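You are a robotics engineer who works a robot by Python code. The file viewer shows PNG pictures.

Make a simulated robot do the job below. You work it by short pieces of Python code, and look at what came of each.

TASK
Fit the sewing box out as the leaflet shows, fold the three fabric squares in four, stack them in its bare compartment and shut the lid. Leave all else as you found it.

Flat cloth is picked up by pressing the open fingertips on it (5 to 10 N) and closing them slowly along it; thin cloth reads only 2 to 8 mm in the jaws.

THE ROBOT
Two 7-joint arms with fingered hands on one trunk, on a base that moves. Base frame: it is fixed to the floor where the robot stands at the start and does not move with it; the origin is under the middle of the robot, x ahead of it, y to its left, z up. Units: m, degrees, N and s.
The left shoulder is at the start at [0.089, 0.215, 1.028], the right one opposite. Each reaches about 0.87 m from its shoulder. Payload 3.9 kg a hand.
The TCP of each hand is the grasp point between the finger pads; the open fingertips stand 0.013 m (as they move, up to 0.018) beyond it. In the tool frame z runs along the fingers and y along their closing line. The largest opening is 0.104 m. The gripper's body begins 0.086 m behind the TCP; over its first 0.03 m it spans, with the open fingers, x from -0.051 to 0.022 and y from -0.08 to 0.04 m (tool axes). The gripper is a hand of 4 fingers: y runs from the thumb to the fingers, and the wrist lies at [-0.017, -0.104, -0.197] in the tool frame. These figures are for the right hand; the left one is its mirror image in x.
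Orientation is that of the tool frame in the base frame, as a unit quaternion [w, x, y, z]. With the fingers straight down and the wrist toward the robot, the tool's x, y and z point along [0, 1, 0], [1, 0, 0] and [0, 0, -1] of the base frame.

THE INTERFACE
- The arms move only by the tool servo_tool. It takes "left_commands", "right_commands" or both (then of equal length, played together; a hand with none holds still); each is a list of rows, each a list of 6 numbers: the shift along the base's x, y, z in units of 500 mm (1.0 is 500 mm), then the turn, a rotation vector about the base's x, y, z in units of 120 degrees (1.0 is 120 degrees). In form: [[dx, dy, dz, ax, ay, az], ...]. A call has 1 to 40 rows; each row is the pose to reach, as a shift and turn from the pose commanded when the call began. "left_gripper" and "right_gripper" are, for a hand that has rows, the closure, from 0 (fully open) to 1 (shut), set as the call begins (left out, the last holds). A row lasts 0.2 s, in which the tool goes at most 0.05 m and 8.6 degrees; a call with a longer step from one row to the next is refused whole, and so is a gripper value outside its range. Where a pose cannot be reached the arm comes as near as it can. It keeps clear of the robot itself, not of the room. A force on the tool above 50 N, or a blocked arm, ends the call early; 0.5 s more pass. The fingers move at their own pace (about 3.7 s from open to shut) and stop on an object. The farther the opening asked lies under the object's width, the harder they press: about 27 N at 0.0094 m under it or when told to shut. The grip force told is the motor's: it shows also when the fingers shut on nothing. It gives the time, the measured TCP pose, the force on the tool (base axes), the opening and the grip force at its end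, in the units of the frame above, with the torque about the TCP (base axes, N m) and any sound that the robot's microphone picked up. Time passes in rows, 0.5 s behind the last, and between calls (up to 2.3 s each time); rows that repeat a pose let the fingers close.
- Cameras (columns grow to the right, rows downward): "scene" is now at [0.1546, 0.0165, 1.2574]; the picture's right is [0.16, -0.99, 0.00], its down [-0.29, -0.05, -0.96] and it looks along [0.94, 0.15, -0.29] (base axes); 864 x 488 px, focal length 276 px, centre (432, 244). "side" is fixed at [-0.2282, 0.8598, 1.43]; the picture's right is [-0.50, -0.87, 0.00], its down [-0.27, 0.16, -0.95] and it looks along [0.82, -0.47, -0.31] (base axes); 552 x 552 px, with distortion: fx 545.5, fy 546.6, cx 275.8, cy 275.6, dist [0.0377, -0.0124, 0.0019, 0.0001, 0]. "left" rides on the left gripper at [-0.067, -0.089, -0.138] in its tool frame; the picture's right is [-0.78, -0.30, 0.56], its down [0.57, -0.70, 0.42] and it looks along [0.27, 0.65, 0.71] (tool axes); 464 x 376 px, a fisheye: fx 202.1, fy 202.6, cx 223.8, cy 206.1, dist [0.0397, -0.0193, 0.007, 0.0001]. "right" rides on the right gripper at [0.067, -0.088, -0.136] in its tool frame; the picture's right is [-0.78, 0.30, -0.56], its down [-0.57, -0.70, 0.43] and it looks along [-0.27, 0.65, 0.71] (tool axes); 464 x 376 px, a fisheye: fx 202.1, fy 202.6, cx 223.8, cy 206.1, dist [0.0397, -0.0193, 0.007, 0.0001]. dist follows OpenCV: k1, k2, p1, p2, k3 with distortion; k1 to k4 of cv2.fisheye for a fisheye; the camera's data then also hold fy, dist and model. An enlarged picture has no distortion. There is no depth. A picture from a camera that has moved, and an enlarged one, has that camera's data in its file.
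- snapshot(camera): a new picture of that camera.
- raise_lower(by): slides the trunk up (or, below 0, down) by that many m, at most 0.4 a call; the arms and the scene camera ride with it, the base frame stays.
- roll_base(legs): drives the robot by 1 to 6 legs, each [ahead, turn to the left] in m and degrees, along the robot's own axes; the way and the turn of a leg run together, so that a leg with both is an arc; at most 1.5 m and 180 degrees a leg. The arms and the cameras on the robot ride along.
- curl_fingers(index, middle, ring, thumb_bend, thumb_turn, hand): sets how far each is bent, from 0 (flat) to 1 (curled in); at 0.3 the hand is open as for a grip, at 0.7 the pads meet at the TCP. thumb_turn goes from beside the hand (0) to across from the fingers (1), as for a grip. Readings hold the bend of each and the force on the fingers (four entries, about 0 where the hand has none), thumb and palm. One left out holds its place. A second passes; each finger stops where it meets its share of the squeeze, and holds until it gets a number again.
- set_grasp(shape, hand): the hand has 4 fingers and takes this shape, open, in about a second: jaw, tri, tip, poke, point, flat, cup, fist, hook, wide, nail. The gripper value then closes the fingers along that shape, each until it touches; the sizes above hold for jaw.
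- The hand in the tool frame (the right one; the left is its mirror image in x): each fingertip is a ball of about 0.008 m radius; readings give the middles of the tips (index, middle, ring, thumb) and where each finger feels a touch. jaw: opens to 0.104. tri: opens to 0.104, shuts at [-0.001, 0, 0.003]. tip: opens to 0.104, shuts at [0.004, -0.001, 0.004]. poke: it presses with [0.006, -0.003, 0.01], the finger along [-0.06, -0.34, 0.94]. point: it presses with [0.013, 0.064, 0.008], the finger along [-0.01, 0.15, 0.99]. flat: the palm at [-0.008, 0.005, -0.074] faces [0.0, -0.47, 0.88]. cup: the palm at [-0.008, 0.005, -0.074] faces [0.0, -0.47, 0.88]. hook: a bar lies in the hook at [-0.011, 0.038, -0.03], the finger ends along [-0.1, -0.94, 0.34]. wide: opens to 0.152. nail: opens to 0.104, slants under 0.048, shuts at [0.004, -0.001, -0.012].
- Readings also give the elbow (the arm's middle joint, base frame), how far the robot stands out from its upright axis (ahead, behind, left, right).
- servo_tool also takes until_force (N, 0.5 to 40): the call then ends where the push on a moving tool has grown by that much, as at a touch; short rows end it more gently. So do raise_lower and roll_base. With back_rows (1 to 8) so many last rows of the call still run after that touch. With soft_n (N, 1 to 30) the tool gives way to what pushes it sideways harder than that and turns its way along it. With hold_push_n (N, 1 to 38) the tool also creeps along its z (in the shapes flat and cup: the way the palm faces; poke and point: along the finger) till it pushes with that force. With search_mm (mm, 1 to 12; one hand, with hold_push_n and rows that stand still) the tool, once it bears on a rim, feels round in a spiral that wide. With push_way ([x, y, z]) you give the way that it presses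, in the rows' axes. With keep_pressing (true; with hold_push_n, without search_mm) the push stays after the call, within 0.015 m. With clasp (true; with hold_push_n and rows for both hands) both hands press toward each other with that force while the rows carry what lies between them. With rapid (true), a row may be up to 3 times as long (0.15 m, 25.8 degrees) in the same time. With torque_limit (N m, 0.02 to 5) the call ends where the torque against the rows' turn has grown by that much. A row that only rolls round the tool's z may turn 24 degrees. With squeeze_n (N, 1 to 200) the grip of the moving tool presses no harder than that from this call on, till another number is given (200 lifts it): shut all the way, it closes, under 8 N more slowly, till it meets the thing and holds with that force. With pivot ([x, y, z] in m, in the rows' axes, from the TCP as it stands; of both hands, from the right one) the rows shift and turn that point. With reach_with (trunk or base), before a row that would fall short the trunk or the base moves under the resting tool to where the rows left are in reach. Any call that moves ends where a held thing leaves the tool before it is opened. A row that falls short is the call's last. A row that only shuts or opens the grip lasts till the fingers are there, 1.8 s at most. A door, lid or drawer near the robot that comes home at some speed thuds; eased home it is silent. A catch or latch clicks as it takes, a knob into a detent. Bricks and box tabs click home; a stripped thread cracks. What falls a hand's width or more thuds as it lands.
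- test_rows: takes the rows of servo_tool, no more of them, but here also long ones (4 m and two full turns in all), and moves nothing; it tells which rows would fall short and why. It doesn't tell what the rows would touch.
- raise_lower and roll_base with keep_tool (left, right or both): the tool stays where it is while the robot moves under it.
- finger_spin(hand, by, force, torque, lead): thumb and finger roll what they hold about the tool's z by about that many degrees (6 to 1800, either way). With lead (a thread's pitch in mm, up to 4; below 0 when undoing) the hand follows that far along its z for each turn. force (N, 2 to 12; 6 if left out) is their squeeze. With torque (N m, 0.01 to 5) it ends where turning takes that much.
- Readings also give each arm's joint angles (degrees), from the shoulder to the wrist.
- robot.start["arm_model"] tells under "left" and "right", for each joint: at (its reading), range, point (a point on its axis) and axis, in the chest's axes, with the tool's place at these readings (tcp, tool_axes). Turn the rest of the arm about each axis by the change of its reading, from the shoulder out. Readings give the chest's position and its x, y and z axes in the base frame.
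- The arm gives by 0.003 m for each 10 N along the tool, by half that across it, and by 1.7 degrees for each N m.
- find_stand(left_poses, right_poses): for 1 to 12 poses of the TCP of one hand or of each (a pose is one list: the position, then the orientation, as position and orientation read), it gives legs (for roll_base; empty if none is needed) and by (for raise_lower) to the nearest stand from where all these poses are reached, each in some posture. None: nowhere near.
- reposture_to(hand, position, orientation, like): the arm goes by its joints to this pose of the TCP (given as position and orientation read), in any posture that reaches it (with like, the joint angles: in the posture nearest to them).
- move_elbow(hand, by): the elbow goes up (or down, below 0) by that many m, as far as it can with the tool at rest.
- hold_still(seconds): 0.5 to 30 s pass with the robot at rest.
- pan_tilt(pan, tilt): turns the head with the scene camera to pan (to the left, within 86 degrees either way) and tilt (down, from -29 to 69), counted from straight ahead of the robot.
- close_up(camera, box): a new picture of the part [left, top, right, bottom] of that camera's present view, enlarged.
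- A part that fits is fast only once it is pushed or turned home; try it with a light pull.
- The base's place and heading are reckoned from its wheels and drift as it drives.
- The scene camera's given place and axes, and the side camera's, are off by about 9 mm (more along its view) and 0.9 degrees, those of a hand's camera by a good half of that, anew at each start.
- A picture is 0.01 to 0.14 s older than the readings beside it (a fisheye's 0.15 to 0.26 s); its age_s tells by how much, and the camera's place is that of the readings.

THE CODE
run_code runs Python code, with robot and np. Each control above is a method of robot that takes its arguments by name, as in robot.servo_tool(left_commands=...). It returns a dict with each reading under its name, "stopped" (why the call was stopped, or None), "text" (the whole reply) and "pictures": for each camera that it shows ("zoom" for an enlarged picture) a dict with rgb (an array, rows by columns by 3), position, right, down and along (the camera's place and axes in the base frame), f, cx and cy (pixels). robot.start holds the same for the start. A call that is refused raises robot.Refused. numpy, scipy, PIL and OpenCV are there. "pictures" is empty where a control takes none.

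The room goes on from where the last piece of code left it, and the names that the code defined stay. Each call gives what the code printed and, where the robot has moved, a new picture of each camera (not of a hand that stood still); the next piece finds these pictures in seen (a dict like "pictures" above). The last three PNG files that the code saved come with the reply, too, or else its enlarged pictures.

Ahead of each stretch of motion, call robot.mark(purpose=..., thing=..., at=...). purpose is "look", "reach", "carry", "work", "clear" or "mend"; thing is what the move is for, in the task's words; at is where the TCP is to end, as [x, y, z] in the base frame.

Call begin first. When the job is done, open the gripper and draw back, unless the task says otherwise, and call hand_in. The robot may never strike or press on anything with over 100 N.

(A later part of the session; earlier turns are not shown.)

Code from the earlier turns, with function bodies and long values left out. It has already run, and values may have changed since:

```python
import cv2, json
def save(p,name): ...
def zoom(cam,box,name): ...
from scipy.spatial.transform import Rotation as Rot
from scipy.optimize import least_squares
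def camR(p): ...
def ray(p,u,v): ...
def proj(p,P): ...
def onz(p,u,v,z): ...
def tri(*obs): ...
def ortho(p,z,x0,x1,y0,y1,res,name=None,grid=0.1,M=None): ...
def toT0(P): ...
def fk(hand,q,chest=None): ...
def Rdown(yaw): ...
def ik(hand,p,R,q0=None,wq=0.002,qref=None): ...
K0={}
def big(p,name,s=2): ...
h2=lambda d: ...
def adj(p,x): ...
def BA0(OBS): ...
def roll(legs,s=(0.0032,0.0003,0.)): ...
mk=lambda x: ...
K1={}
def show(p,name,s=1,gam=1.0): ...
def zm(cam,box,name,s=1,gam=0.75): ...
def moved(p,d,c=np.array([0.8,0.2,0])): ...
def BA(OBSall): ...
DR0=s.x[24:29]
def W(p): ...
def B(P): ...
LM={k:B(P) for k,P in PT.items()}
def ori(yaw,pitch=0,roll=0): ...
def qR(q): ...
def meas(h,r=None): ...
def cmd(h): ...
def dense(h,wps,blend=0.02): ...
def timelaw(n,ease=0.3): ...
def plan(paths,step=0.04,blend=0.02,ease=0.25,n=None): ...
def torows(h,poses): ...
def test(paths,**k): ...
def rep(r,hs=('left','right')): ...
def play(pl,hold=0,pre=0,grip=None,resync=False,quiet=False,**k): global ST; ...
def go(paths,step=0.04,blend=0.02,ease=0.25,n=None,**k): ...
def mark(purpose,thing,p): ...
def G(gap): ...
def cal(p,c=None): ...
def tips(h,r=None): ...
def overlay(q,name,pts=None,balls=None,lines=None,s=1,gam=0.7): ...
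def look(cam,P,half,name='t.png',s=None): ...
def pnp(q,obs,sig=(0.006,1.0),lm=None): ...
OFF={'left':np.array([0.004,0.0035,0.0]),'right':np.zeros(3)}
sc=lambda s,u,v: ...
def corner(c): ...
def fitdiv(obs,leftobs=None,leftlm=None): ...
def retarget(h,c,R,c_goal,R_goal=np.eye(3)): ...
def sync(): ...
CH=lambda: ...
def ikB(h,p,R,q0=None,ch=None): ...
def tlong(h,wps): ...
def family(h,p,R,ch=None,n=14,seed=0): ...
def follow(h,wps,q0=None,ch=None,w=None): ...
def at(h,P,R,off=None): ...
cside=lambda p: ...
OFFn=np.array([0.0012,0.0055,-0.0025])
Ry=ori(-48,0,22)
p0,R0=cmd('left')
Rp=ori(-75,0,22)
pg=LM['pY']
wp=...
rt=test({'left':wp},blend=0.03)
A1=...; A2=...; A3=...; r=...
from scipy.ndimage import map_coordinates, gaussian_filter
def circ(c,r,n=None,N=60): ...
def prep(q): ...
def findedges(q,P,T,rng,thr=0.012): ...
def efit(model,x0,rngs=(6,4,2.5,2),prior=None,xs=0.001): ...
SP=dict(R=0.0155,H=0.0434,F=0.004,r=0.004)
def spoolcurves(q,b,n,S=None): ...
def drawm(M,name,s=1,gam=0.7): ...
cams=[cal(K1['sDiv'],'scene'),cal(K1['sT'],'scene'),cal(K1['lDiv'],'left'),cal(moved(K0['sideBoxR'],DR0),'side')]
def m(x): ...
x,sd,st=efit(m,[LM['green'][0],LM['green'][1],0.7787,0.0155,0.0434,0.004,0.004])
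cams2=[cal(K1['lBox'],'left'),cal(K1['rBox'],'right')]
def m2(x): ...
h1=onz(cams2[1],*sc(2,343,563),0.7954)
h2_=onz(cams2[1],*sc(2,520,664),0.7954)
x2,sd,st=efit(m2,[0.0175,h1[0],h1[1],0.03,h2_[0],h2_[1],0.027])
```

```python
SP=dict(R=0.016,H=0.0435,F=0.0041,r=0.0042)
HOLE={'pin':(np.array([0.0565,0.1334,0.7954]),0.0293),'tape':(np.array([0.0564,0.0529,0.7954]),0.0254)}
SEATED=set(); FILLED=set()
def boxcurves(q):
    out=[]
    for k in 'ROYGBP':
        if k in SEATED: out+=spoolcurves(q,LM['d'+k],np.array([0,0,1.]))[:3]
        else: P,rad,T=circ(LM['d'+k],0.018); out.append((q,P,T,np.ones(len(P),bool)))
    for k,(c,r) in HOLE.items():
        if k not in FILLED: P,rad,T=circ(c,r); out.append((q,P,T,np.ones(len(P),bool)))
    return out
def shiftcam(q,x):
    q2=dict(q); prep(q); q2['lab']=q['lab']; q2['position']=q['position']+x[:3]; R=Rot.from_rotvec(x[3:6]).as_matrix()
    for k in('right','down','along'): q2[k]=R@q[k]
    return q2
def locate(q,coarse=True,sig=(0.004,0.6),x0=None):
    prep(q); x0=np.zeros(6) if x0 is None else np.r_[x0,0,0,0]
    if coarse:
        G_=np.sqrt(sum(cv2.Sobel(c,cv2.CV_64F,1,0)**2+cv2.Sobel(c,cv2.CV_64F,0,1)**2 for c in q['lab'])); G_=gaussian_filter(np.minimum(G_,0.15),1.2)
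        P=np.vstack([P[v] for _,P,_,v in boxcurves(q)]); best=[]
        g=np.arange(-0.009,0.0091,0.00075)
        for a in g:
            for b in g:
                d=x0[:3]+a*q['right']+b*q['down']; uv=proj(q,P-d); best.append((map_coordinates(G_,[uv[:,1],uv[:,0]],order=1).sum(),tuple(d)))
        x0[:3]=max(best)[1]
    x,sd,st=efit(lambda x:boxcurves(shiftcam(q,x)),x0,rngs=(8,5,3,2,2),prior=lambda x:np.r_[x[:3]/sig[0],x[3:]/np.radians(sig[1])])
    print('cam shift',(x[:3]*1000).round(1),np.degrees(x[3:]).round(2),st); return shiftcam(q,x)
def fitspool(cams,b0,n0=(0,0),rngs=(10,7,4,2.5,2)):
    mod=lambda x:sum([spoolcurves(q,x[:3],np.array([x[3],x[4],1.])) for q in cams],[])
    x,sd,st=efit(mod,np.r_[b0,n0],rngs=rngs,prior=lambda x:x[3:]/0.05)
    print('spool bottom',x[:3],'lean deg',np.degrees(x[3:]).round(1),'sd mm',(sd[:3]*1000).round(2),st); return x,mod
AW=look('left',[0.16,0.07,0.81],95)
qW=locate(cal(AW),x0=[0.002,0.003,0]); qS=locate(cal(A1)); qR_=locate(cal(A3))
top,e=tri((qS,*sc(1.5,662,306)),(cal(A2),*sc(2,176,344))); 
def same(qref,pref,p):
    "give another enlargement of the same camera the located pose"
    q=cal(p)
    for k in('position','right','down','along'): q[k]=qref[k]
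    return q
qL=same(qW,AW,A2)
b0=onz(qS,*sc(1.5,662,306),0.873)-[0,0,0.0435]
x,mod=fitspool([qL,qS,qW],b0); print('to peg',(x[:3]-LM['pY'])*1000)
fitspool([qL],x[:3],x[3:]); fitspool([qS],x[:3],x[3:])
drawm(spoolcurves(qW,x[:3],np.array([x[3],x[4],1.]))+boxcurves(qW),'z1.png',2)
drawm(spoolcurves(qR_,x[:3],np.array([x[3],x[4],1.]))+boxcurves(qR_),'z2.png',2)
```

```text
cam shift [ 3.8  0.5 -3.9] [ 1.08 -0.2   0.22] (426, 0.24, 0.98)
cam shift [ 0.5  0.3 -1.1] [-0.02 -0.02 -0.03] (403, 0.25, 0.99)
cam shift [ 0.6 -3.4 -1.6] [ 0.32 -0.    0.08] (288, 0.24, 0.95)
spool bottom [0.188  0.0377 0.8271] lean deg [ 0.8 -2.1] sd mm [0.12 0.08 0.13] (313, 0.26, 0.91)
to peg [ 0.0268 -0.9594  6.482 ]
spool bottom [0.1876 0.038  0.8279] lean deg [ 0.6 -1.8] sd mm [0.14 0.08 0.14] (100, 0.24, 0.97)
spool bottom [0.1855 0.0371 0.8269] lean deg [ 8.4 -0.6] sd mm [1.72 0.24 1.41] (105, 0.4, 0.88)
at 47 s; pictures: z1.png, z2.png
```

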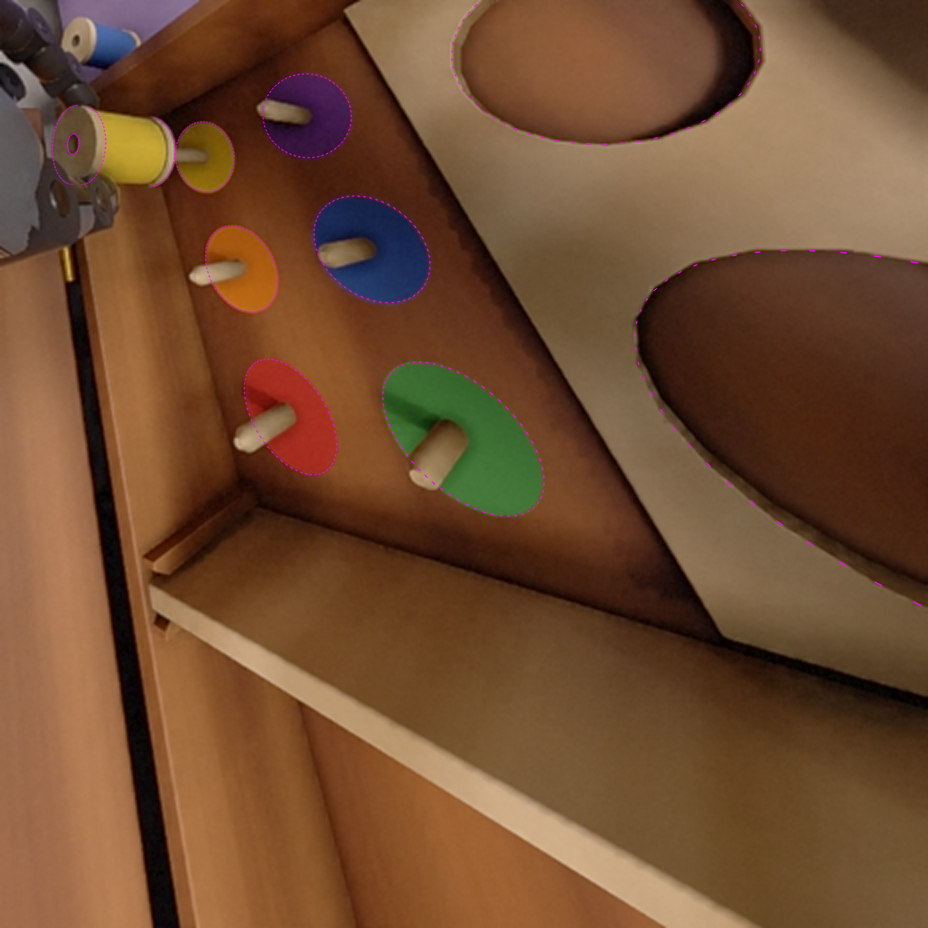

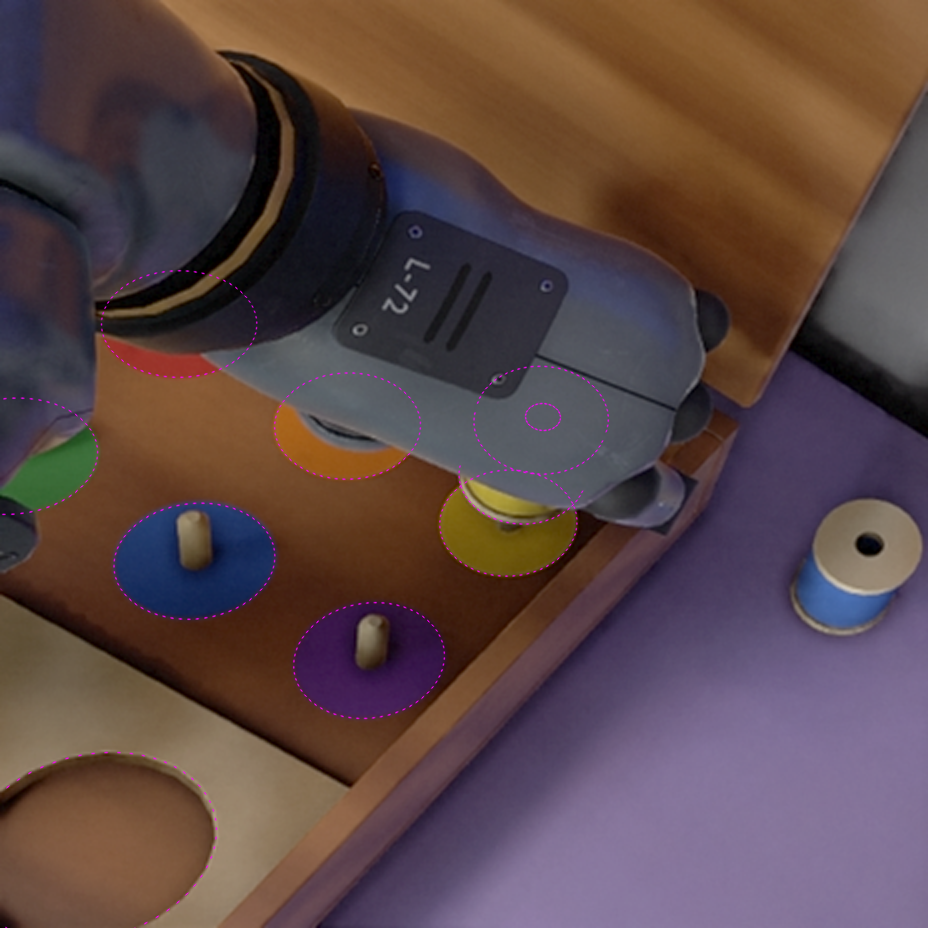

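```python
def align(h,x,peg,zb):
    n=np.array([x[3],x[4],1.]); n/=np.linalg.norm(n); Rs=Rot.from_rotvec(np.cross([0,0,1.],n)).as_matrix()
    return retarget(h,x[:3],Rs,[peg[0],peg[1],zb])
x=np.array([0.1878,0.0378,0.8275,0.012,-0.034])
t1=align('left',x,LM['pY'],0.8245); t2=(t1[0]+[0,0,-0.012],t1[1])
mark('carry','yellow spool',t2[0])
rows=[t1,t1]+[(t1[0]+(t2[0]-t1[0])*t,t1[1]) for t in (.25,.5,.75,1)]
r=play({'left':rows},until_force=3)
A1=look('scene',pg+[0,0,0.025],41); overlay(cal(A1),'z1.png',s=1.5)
A2=look('left',pg+[0,0,0.01],60); overlay(cal(A2),'z2.png',s=1.5)
```

```text
t 48.3 stopped None chest [-0.5498 -0.0099  1.1524]
  left p [0.1838 0.0366 0.855 ] yaw -75.1 z [ 0.369  0.067 -0.927] off [-1.1  0.4  1. ] F [-0.1 -0.5  0.3] gap 0.0282 grip 6.8 ff [5.7, 0.1, 0.0, 0.1, 5.8, 0.0] 
    q [67.6, 35.9, -68.1, 71.0, 80.8, -39.4, -38.2] elbow [-0.2   0.31  1.09]
  >> left_touch: [[-0.0069, 0.015, 0.004], -, -, [-0.002, -0.0151, 0.0024]]
  >> left joints allow a turn about the tool's z of: [40.0, -150.0]
at 48 s; pictures: scene, left, side, z1.png, z2.png
```

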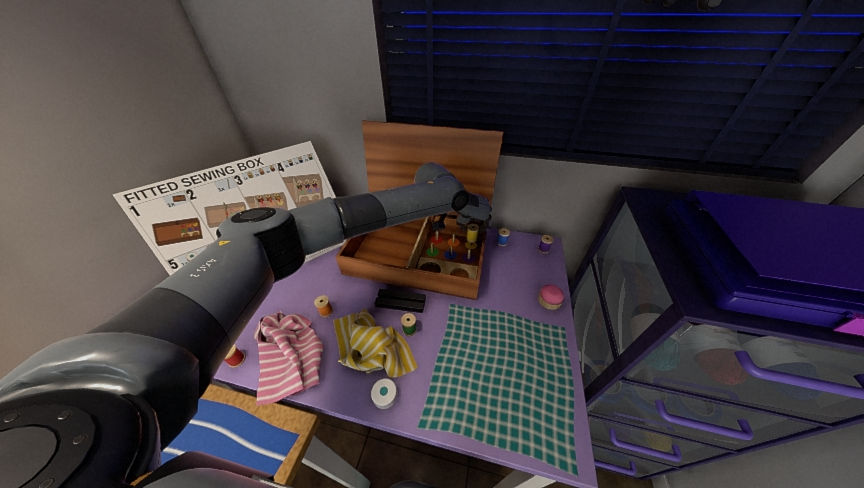

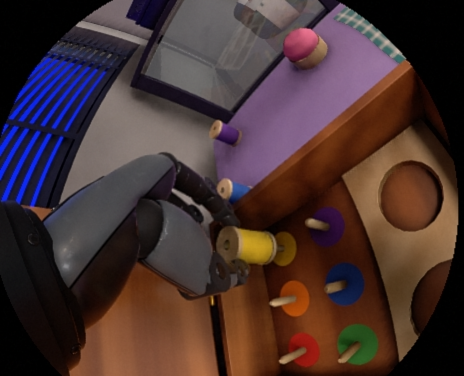

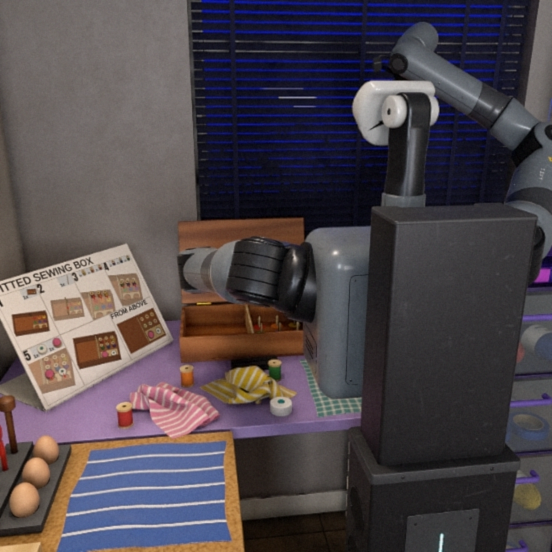

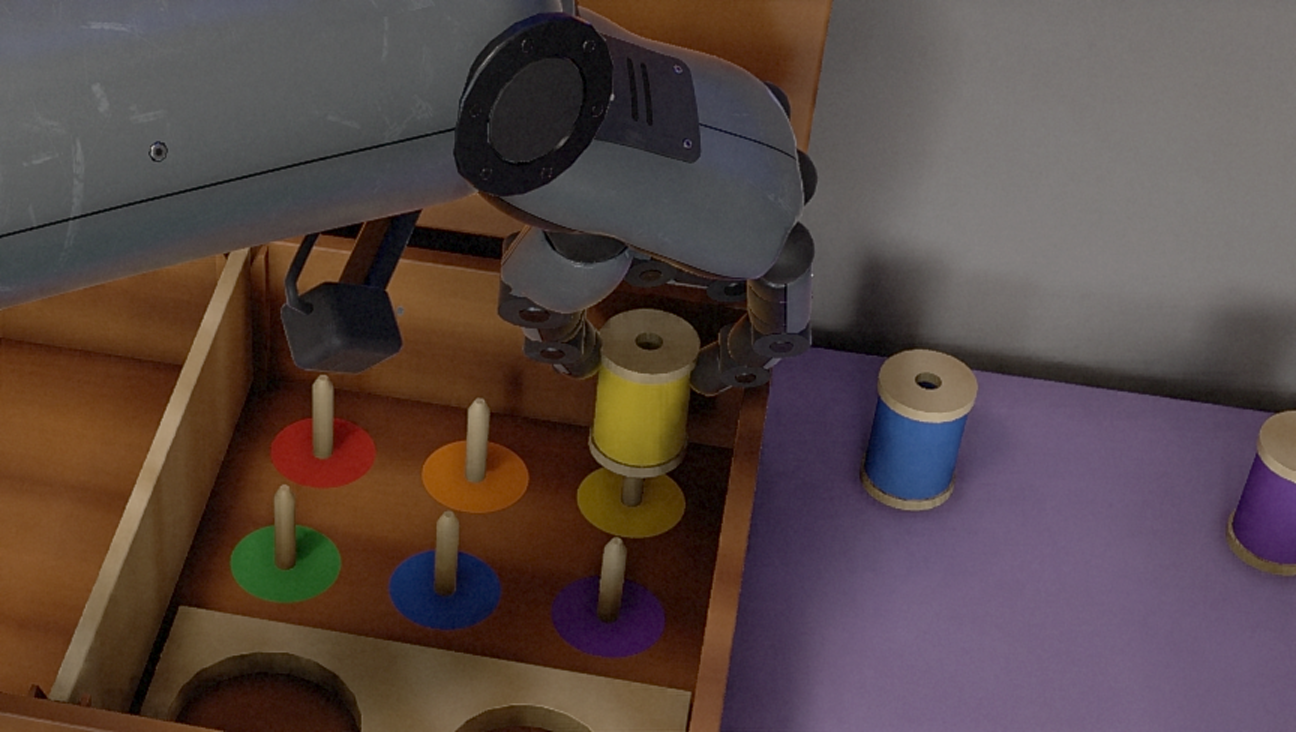

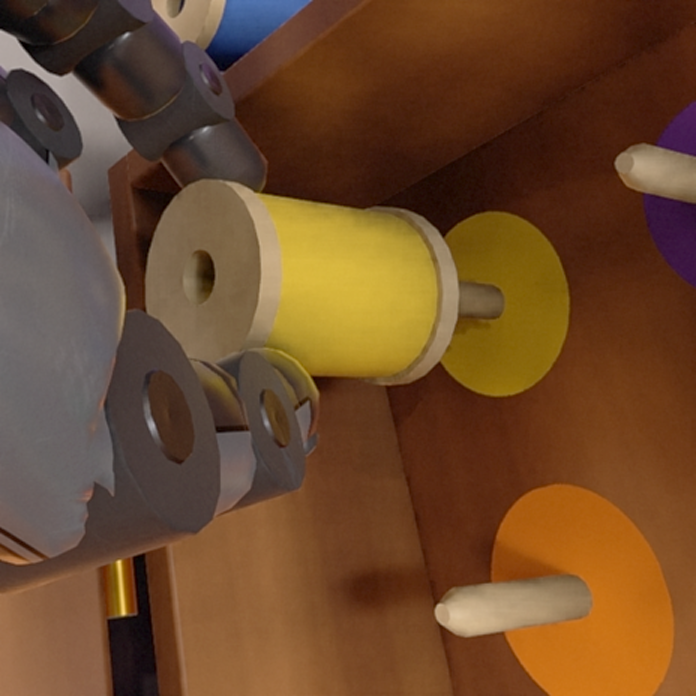

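```python
mark('clear','yellow spool',cmd('left')[0])
r=play({'left':[cmd('left')]*2},grip={'left':G(0.035)})
A1=look('scene',pg+[0,0,0.025],41); overlay(cal(A1),'z1.png',s=1)
```

```text
t 49.8 stopped None chest [-0.55   -0.0095  1.1525]
  left p [0.1841 0.0376 0.8551] yaw -74.9 z [ 0.369  0.067 -0.927] off [-0.8  1.4  1.1] F [-0.4  1.2  1.2] gap 0.0343 grip 0.1 ff [2.1, 0.0, 0.0, 0.0, 0.0, 0.0] 
    q [67.6, 35.8, -68.1, 70.9, 80.9, -39.5, -38.3] elbow [-0.2   0.31  1.09]
  >> left_mean force: [0.04, 0.2, 0.5]
  >> left_touch: [[-0.0124, 0.0311, 0.0016], -, -, -]
  >> right_mean force: [0.09, 0.04, -0.23]
  >> left joints allow a turn about the tool's z of: [40.0, -150.0]
at 50 s; pictures: scene, left, side, z1.png
```

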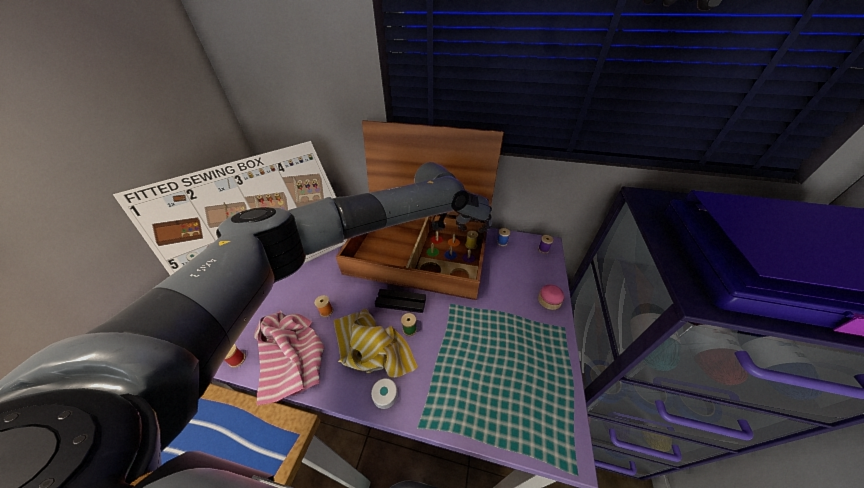

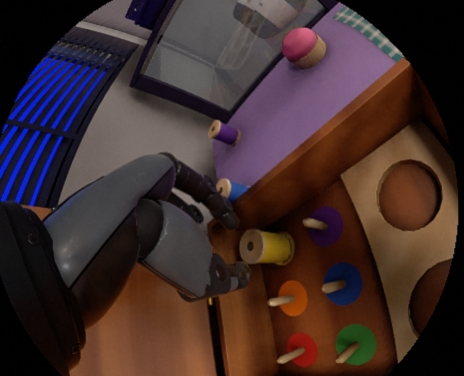

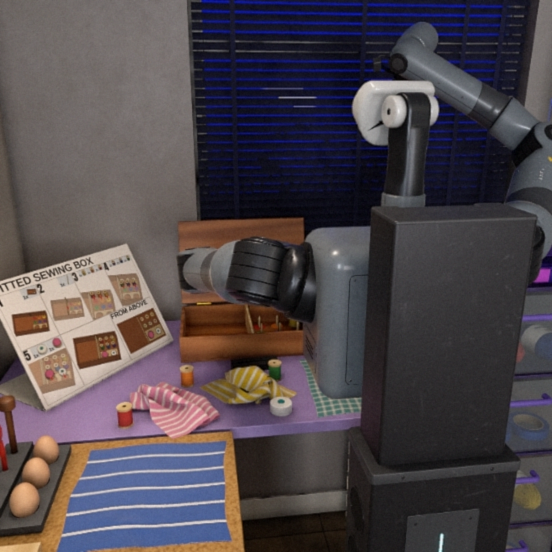

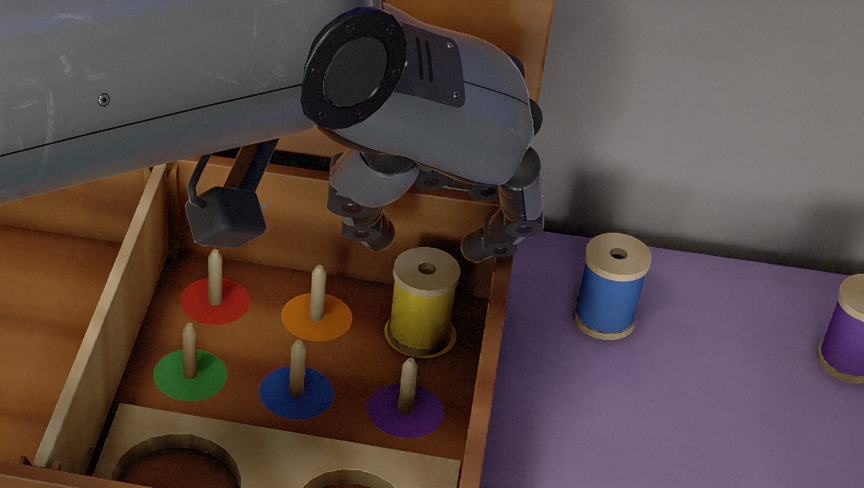

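```python
SEATED.add('Y')
def edgeimg(q):
    prep(q); G_=np.sqrt(sum(cv2.Sobel(c,cv2.CV_64F,1,0)**2+cv2.Sobel(c,cv2.CV_64F,0,1)**2 for c in q['lab'])); return gaussian_filter(np.minimum(G_,0.15),1.2)
def coarse_spool(q,b0,rng=0.01):
    G_=edgeimg(q); best=[]; g=np.arange(-rng,rng+1e-6,0.0006); d0=b0-q['position']; d0/=np.linalg.norm(d0); a_=np.cross(d0,q['down']); a_/=np.linalg.norm(a_); b_=np.cross(d0,a_)
    P=np.vstack([P[v] for _,P,_,v in spoolcurves(q,b0,np.array([0,0,1.]))])
    for c in (-0.006,-0.003,0,0.003,0.006):
        D=np.array([a*a_+b*b_+c*d0 for a in g for b in g]); uv=proj(q,P[None]+D[:,None]); sc_=map_coordinates(G_,[uv[...,1],uv[...,0]],order=1).sum(1); i=sc_.argmax(); best.append((sc_[i],tuple(D[i])))
    return b0+np.array(max(best)[1])
qh=cal(A2); p_,R_=meas('left'); p_=np.array([0.1838,0.0366,0.855])
xs,_=fitspool([qh],coarse_spool(qh,np.array([0.185,0.034,0.815])),rngs=(6,4,2.5,2))
top=xs[:3]+0.0435*np.array([xs[3],xs[4],1]); REF={'left':R_.T@(top-p_)}; print('ref',REF)
def seespool(h,P,name='z1.png'):
    A=look(h,np.array(P)+[0,0,-0.015],55); q=cal(A)
    x,mod=fitspool([q],coarse_spool(q,np.array(P)-[0,0,0.0435]-OFF[h]),rngs=(6,4,2.5,2)); drawm(mod(x),name,1.5)
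    top=x[:3]+0.0435*np.array([x[3],x[4],1]); print('top',top,'off',((P-top)*1000).round(1)); return top
OFF['left']=np.array([0.002,0.005,-0.002])
p0,R0=cmd('left'); Ro=ori(-65,0,22); P=LM['orange']
wp=[(p0+[-0.008,0.008,0.055],R0),at('left',[-0.07,0.31,0.915],Ro),at('left',P+[0,0,0.025],Ro)]
rt=test({'left':wp},blend=0.03)
if 'every row' in rt['text']:
    mark('reach','orange spool',wp[-1][0]); r=go({'left':wp},blend=0.03,grip={'left':G(0.044)})
    top=seespool('left',P)
```

```text
spool bottom [0.1831 0.036  0.8178] lean deg [0.1 1.4] sd mm [0.13 0.09 0.14] (96, 0.22, 0.98)
ref {'left': array([ 0.0019, -0.0004, -0.006 ])}
17 rows: every row is in reach
left fingertips at the last pose, as now bent (base frame): [[0.883, 0.44, 0.849], [0.878, 0.463, 0.912], [0.893, 0.466, 0.926], [0.888, 0.486, 0.853]]
t 53.6 stopped None chest [-0.55   -0.0094  1.1513]
  left p [-0.1159  0.3468  0.8547] yaw -65.2 z [ 0.34   0.158 -0.927] off [-0.8  0.1  0.5] F [-0.1 -0.5  0.2] gap 0.0458 grip 0.1 ff [0.0, 0.0, 0.0, 0.0, 0.0, 0.1] 
    q [38.7, 116.8, -68.8, 135.7, 110.0, -12.4, -59.0] elbow [-0.48  0.48  1.26]
  >> left joints allow a turn about the tool's z of: [190.0, 0.0]
spool bottom [-0.1204  0.3486  0.7804] lean deg [0.6 0.8] sd mm [0.12 0.07 0.16] (109, 0.2, 0.99)
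top [-0.1199  0.3492  0.8239] off [ 3.6  2.6 -1.7]
at 54 s; pictures: scene, left, side, z1.png
```

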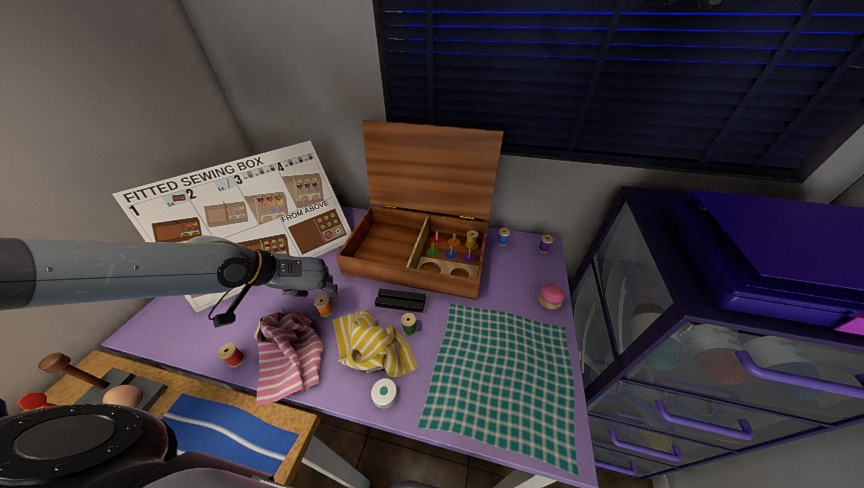

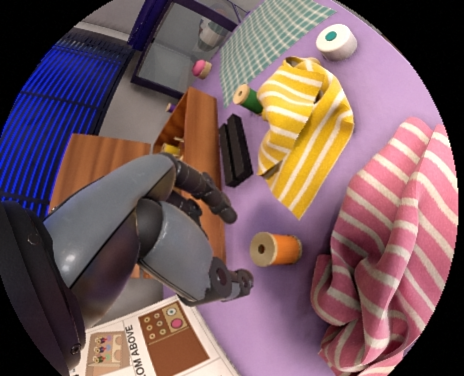

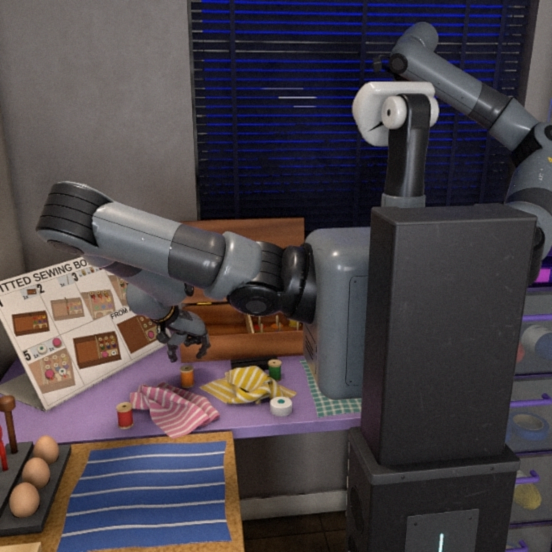

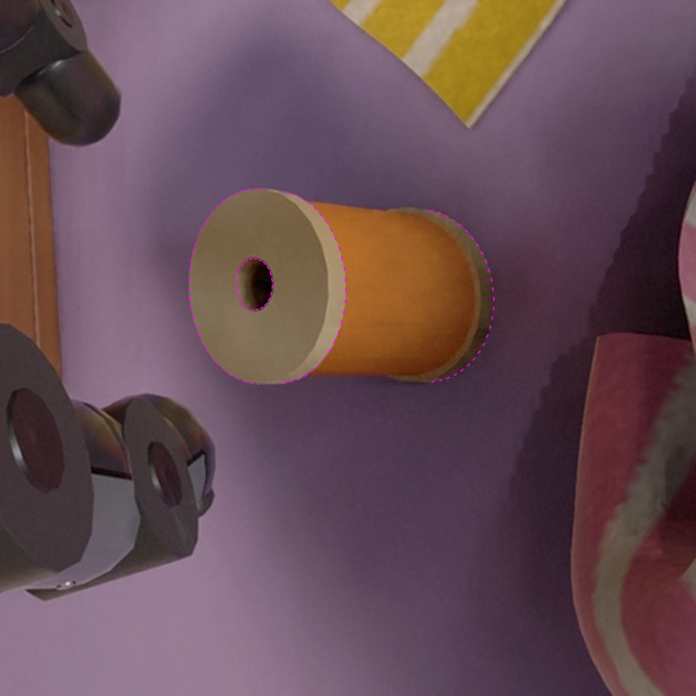

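```python
def pinch(h,top,thing,sq=7):
    p,R=meas(h); pc,Rc=cmd(h); pg_=top-R@REF[h]-(p-pc)
    mark('reach',thing,pg_); go({h:[(pg_,Rc)]},step=0.014,quiet=True)
    r=play({h:[cmd(h)]*3},grip={h:1.0},squeeze_n=sq); assert 0.022<r[h+'_finger_gap']<0.034
def measure_held(h,peg,half=90):
    AW=look(h,[0.16,0.085,0.80],half); A2=look(h,peg+[0,0,0.02],50); A1=look('scene',[0.15,0.09,0.82],41)
    qW=locate(cal(AW),x0=OFF[h]); qS=locate(cal(A1)); qL=same(qW,AW,A2)
    p,R=meas(h); b0=p+R@REF[h]+(qW['position']-cal(AW)['position'])-[0,0,0.0435]
    x,mod=fitspool([qL],coarse_spool(qL,b0,0.007),rngs=(6,4,2.5,2)); x2,mod2=fitspool([qL,qS],x[:3],x[3:],rngs=(3,2,2))
    print('to peg',((x2[:3]-peg)*1000).round(1))
    drawm(spoolcurves(qW,x2[:3],np.array([x2[3],x2[4],1.]))+boxcurves(qW),'z1.png',1.5)
    drawm(spoolcurves(qS,x2[:3],np.array([x2[3],x2[4],1.])),'z2.png',1)
    return x2
RX=lambda a:Rot.from_rotvec([np.radians(a),0,0]).as_matrix()
pinch('left',top,'orange spool')
p0,R0=cmd('left'); Rp=RX(-1.5)@ori(-75,0,22); pg=LM['pO']
wp=[(p0+[0,0,0.075],R0),at('left',[-0.04,0.28,0.925],ori(-69,0,22)),at('left',[pg[0]-0.02,pg[1]+0.01,0.91],Rp),at('left',[pg[0]-0.002,pg[1],0.863],Rp,[0.004,0.003,0])]
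rt=test({'left':wp},blend=0.03)
if 'every row' in rt['text']:
    mark('carry','orange spool',wp[-1][0]); r=go({'left':wp},blend=0.03)
    x=measure_held('left',pg)
```

```text
t 57.1 stopped None chest [-0.55   -0.0095  1.1513]
  left p [-0.1191  0.3491  0.818 ] yaw -65.2 z [ 0.339  0.157 -0.928] off [-0.5  0.3  0.8] F [-0.2 -0.5  0.5] gap 0.0253 grip 6.7 ff [5.7, 0.0, 0.1, 0.1, 5.8, 0.1] 
    q [33.6, 112.2, -70.4, 133.4, 98.5, -8.0, -52.9] elbow [-0.47  0.49  1.24]
  >> left_mean force: [-0.34, -0.47, 0.36]
  >> left_touch: [[-0.0063, 0.013, 0.0052], -, -, [0.0012, -0.0156, 0.0029]]
  >> right_mean force: [0.05, 0.12, 0.0]
  >> left joints allow a turn about the tool's z of: [190.0, 0.0]
17 rows: every row is in reach
left fingertips at the last pose, as now bent (base frame): [[1.063, 0.092, 0.863], [1.062, 0.116, 0.923], [1.077, 0.118, 0.937], [1.075, 0.131, 0.867]]
  resync left was off [-0.1434  0.1163  0.0595]
t 59.6 stopped stopped in row 10 (left hand): the held thing left the tool; the commanded pose is now the measured one chest [-0.5506 -0.0093  1.1512]
  left p [0.0419 0.2045 0.9274] yaw -71.3 z [ 0.354  0.108 -0.929] off [0. 0. 0.] F [-0.1 -0.4  0.3] gap 0.0055 grip 0.1 ff [0.0, 0.0, 0.1, 0.0, 0.0, 0.1] 
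    q [54.8, 81.4, -59.9, 117.5, 85.2, -39.2, -29.8] elbow [-0.34  0.47  1.16]
  >> left joints allow a turn about the tool's z of: [170.0, -170.0]
  >> heard: thud
  >> stopped in row 10 (left hand): the held thing left the tool; the commanded pose is now the measured one
cam shift [ 4.4  2.3 -4.6] [ 0.59 -0.05  0.04] (442, 0.25, 0.94)
cam shift [ 0. -0.  0.] [ 0. -0.  0.] (457, 0.25, 0.99)
spool bottom [0.0422 0.2042 0.8778] lean deg [0.4 1. ] sd mm [0.73 0.53 0.44] (33, 0.33, 0.88)
spool bottom [0.0422 0.204  0.8778] lean deg [0.5 1.1] sd mm [0.28 0.3  0.11] (85, 0.42, 0.87)
to peg [-146.   112.3   57.2]
at 60 s; pictures: scene, left, side, z1.png, z2.png
```

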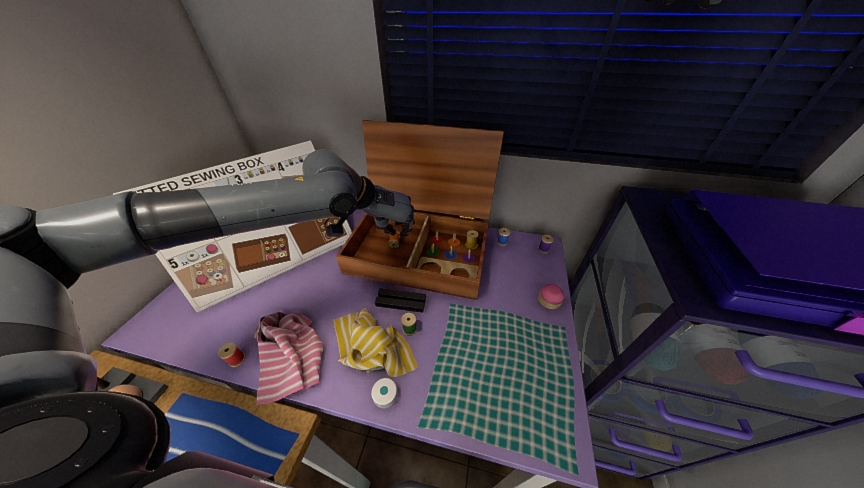

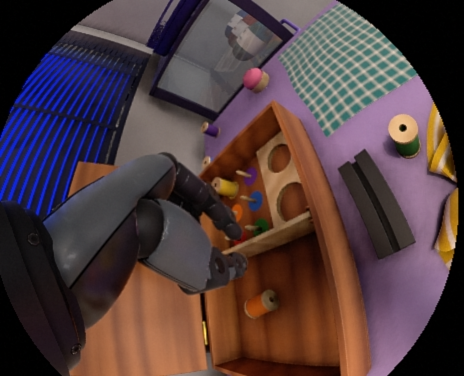

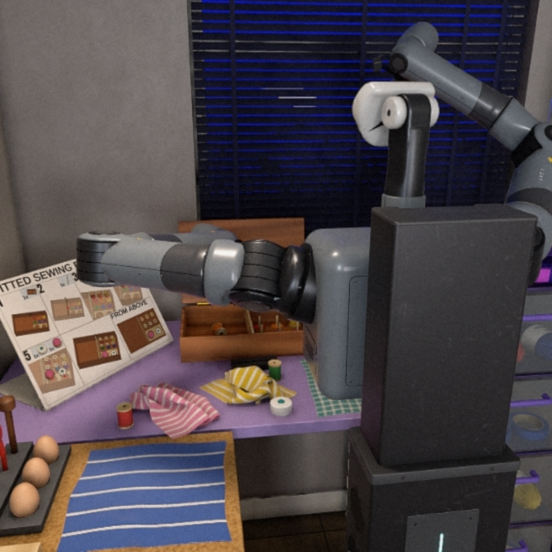

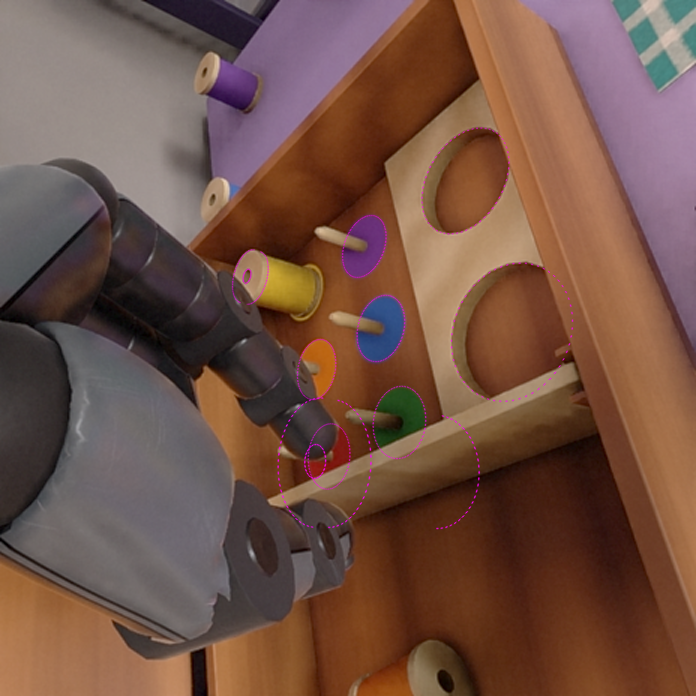

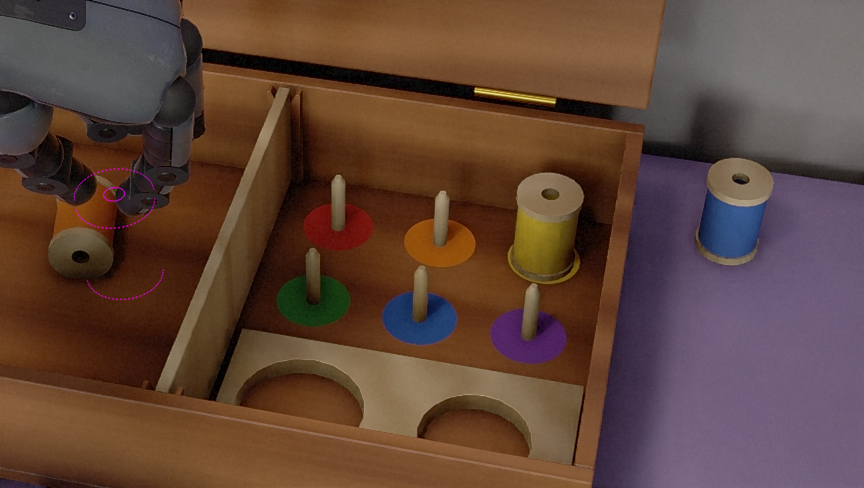

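```python
AW=look('left',[0.16,0.085,0.80],90); qW=locate(cal(AW),x0=OFF['left'])
A2=zm('left',[220,262,302,344],'z1.png',1.5,0.6); qL=same(qW,AW,A2)
A1=look('scene',[0.13,0.2,0.82],41); qS=locate(cal(A1)); overlay(qS,'z2.png',s=1.5,gam=.6)
A3=zm('side',[172,285,264,377],'z3.png',1.5,0.6)
```

```text
cam shift [ 4.6  2.3 -4.5] [ 0.6  -0.03  0.03] (439, 0.24, 0.95)
cam shift [ 0. -0.  0.] [ 0. -0.  0.] (455, 0.25, 0.99)
at 60 s; pictures: z1.png, z2.png, z3.png
```

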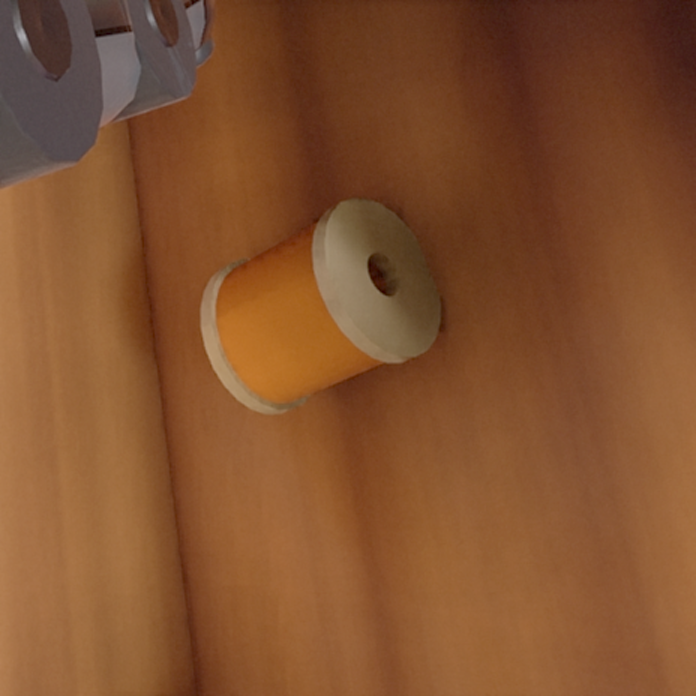

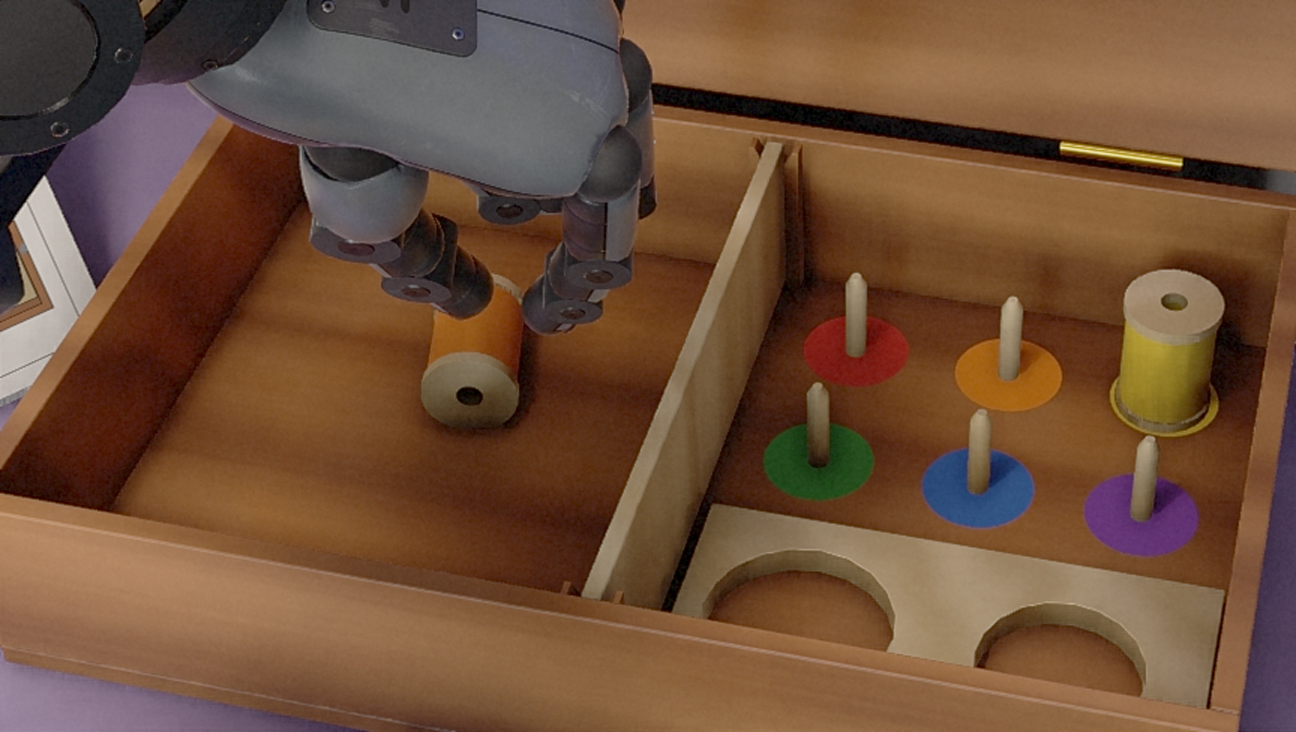

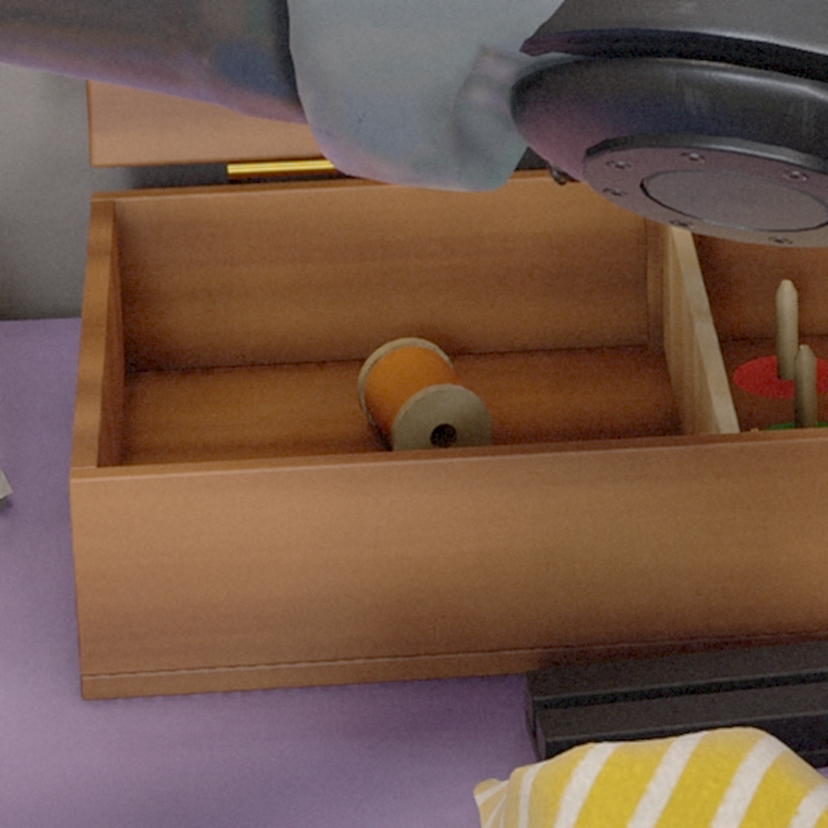

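```python
Pf,e=tri((qS,*sc(1.5,469,396)),(qL,*sc(1.5,384,274)),(cside(A3),*sc(1.5,443,435))); print(Pf,e)
def lying(x):
    n=-np.array([np.cos(x[3]),np.sin(x[3]),0]); return sum([spoolcurves(q,x[:3]-n*0.0435,n) for q in (qL,qS)],[])
xl,sd,st=efit(lying,np.r_[Pf,np.radians(15)],rngs=(10,7,4,2.5,2)); print(xl[:3],np.degrees(xl[3]),st)
drawm(lying(xl),'z1.png',1.5)
ax=np.array([np.cos(xl[3]),np.sin(xl[3]),0]); cl=xl[:3]+ax*0.0435/2; print('centre',cl)
ay=np.degrees(xl[3])
for rl in (-10,-20):
    ikB('left',cl,ori(-90+ay,0,rl)); print(tlong('left',[(cl+[0,0,0.1],ori(-90+ay,0,rl)),(cl,ori(-90+ay,0,rl))]))
for P,yw in [([0.07,-0.09,0.81],-75),([0.07,-0.09,0.81],-55),([-0.06,0.32,0.81],-90),([-0.06,0.33,0.81],-130)]:
    for rl in (55,65):
        ikB('left',P,ori(yw,0,rl)); R=ori(yw,0,rl); print('    cam',(P+R@[-0.067,-0.089,-0.138]).round(3),tlong('left',[(np.array(P)+[0,0,0.12],ori(yw,0,rl)),(P,ori(yw,0,rl))])[:150])
```

```text
[0.1223 0.2602 0.8012] [0.0001 0.0002 0.0002]
[0.1226 0.2603 0.8012] 13.889359368485996 (217, 0.23, 0.96)
centre [0.1437 0.2655 0.8012]
left [0.1437 0.2655 0.8012] q [ 67.  29. -36.  21.  92. -81. -79.] err 0.015 4.8 elbow [-0.19  0.28  1.09] wrist [0.14 0.37 1.  ]
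left hand would fall short: row 1, 2 (row 1: the arm is stretched; short by 0.008 m and 2.0 degrees; no clear posture reaches the last pose from here; it does with the base 0.1 m ahead and 0.0 to the left; it does with the tool turned by [-4.0, -30.0, 0.0] degrees about the base axes; with reach_with the robot looks for a place from which the rows are in reach)
left [0.1437 0.2655 0.8012] q [ 67.  29. -35.  21.  91. -85. -74.] err 0.03 9.7 elbow [-0.19  0.28  1.09] wrist [0.14 0.37 1.  ]
left hand would fall short: row 1, 2 (row 1: the arm is stretched; short by 0.023 m and 8.0 degrees; no clear posture reaches the last pose from here; it does with the base 0.1 m ahead and 0.0 to the left and the trunk moved by -0.15; with reach_with the robot looks for a place from which the rows are in reach)
left [ 0.07 -0.09  0.81] q [ 42.  22. -71.  88. -13. -44.   6.] err 0.0 0.0 elbow [-0.27  0.27  0.95] wrist [-0.1  -0.03  0.94]
    cam [-0.099 -0.043  0.834] every row is in reach
left [ 0.07 -0.09  0.81] q [ 43.  22. -76.  84. -29. -44.  16.] err 0.0 0.0 elbow [-0.27  0.28  0.96] wrist [-0.12 -0.03  0.91]
    cam [-0.101 -0.044  0.808] every row is in reach
left [ 0.07 -0.09  0.81] q [ 57.  17. -86.  81.  -8. -66.  32.] err 0.0 0.0 elbow [-0.22  0.23  1.  ] wrist [-0.11 -0.09  0.94]
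    cam [-0.105 -0.104  0.834] every row is in reach
left [ 0.07 -0.09  0.81] q [ 59.  14. -93.  77. -14. -70.  35.] err 0.0 0.0 elbow [-0.22  0.22  1.01] wrist [-0.13 -0.1   0.91]
    cam [-0.107 -0.105  0.808] every row is in reach
left [-0.06  0.32  0.81] q [ 28. 101. -77. 123.  61.  20. -61.] err 0.0 0.0 elbow [-0.44  0.5   1.19] wrist [-0.21  0.42  0.94]
    cam [-0.211  0.409  0.834] every row is in reach
left [-0.06  0.32  0.81] q [ 23.  99. -75. 123.  69.  29. -78.] err 0.0 0.0 elbow [-0.45  0.5   1.18] wrist [-0.23  0.42  0.91]
    cam [-0.213  0.409  0.808] every row is in reach
left [-0.06  0.33  0.81] q [   3.   64.   -7.   91.  127.  -79. -155.] err 0.0 0.0 elbow [-0.45  0.47  1.02] wrist [-0.11  0.51  0.94]
    cam [-0.119  0.496  0.834] every row is in reach
left [-0.06  0.33  0.81] q [ 46.  86. -98.  82.   9.  69. -35.] err 0.0 0.0 elbow [-0.38  0.49  1.14] wrist [-0.12  0.52  0.91]
    cam [-0.12   0.497  0.808] every row is in reach
at 60 s; pictures: scene, side, z1.png
```

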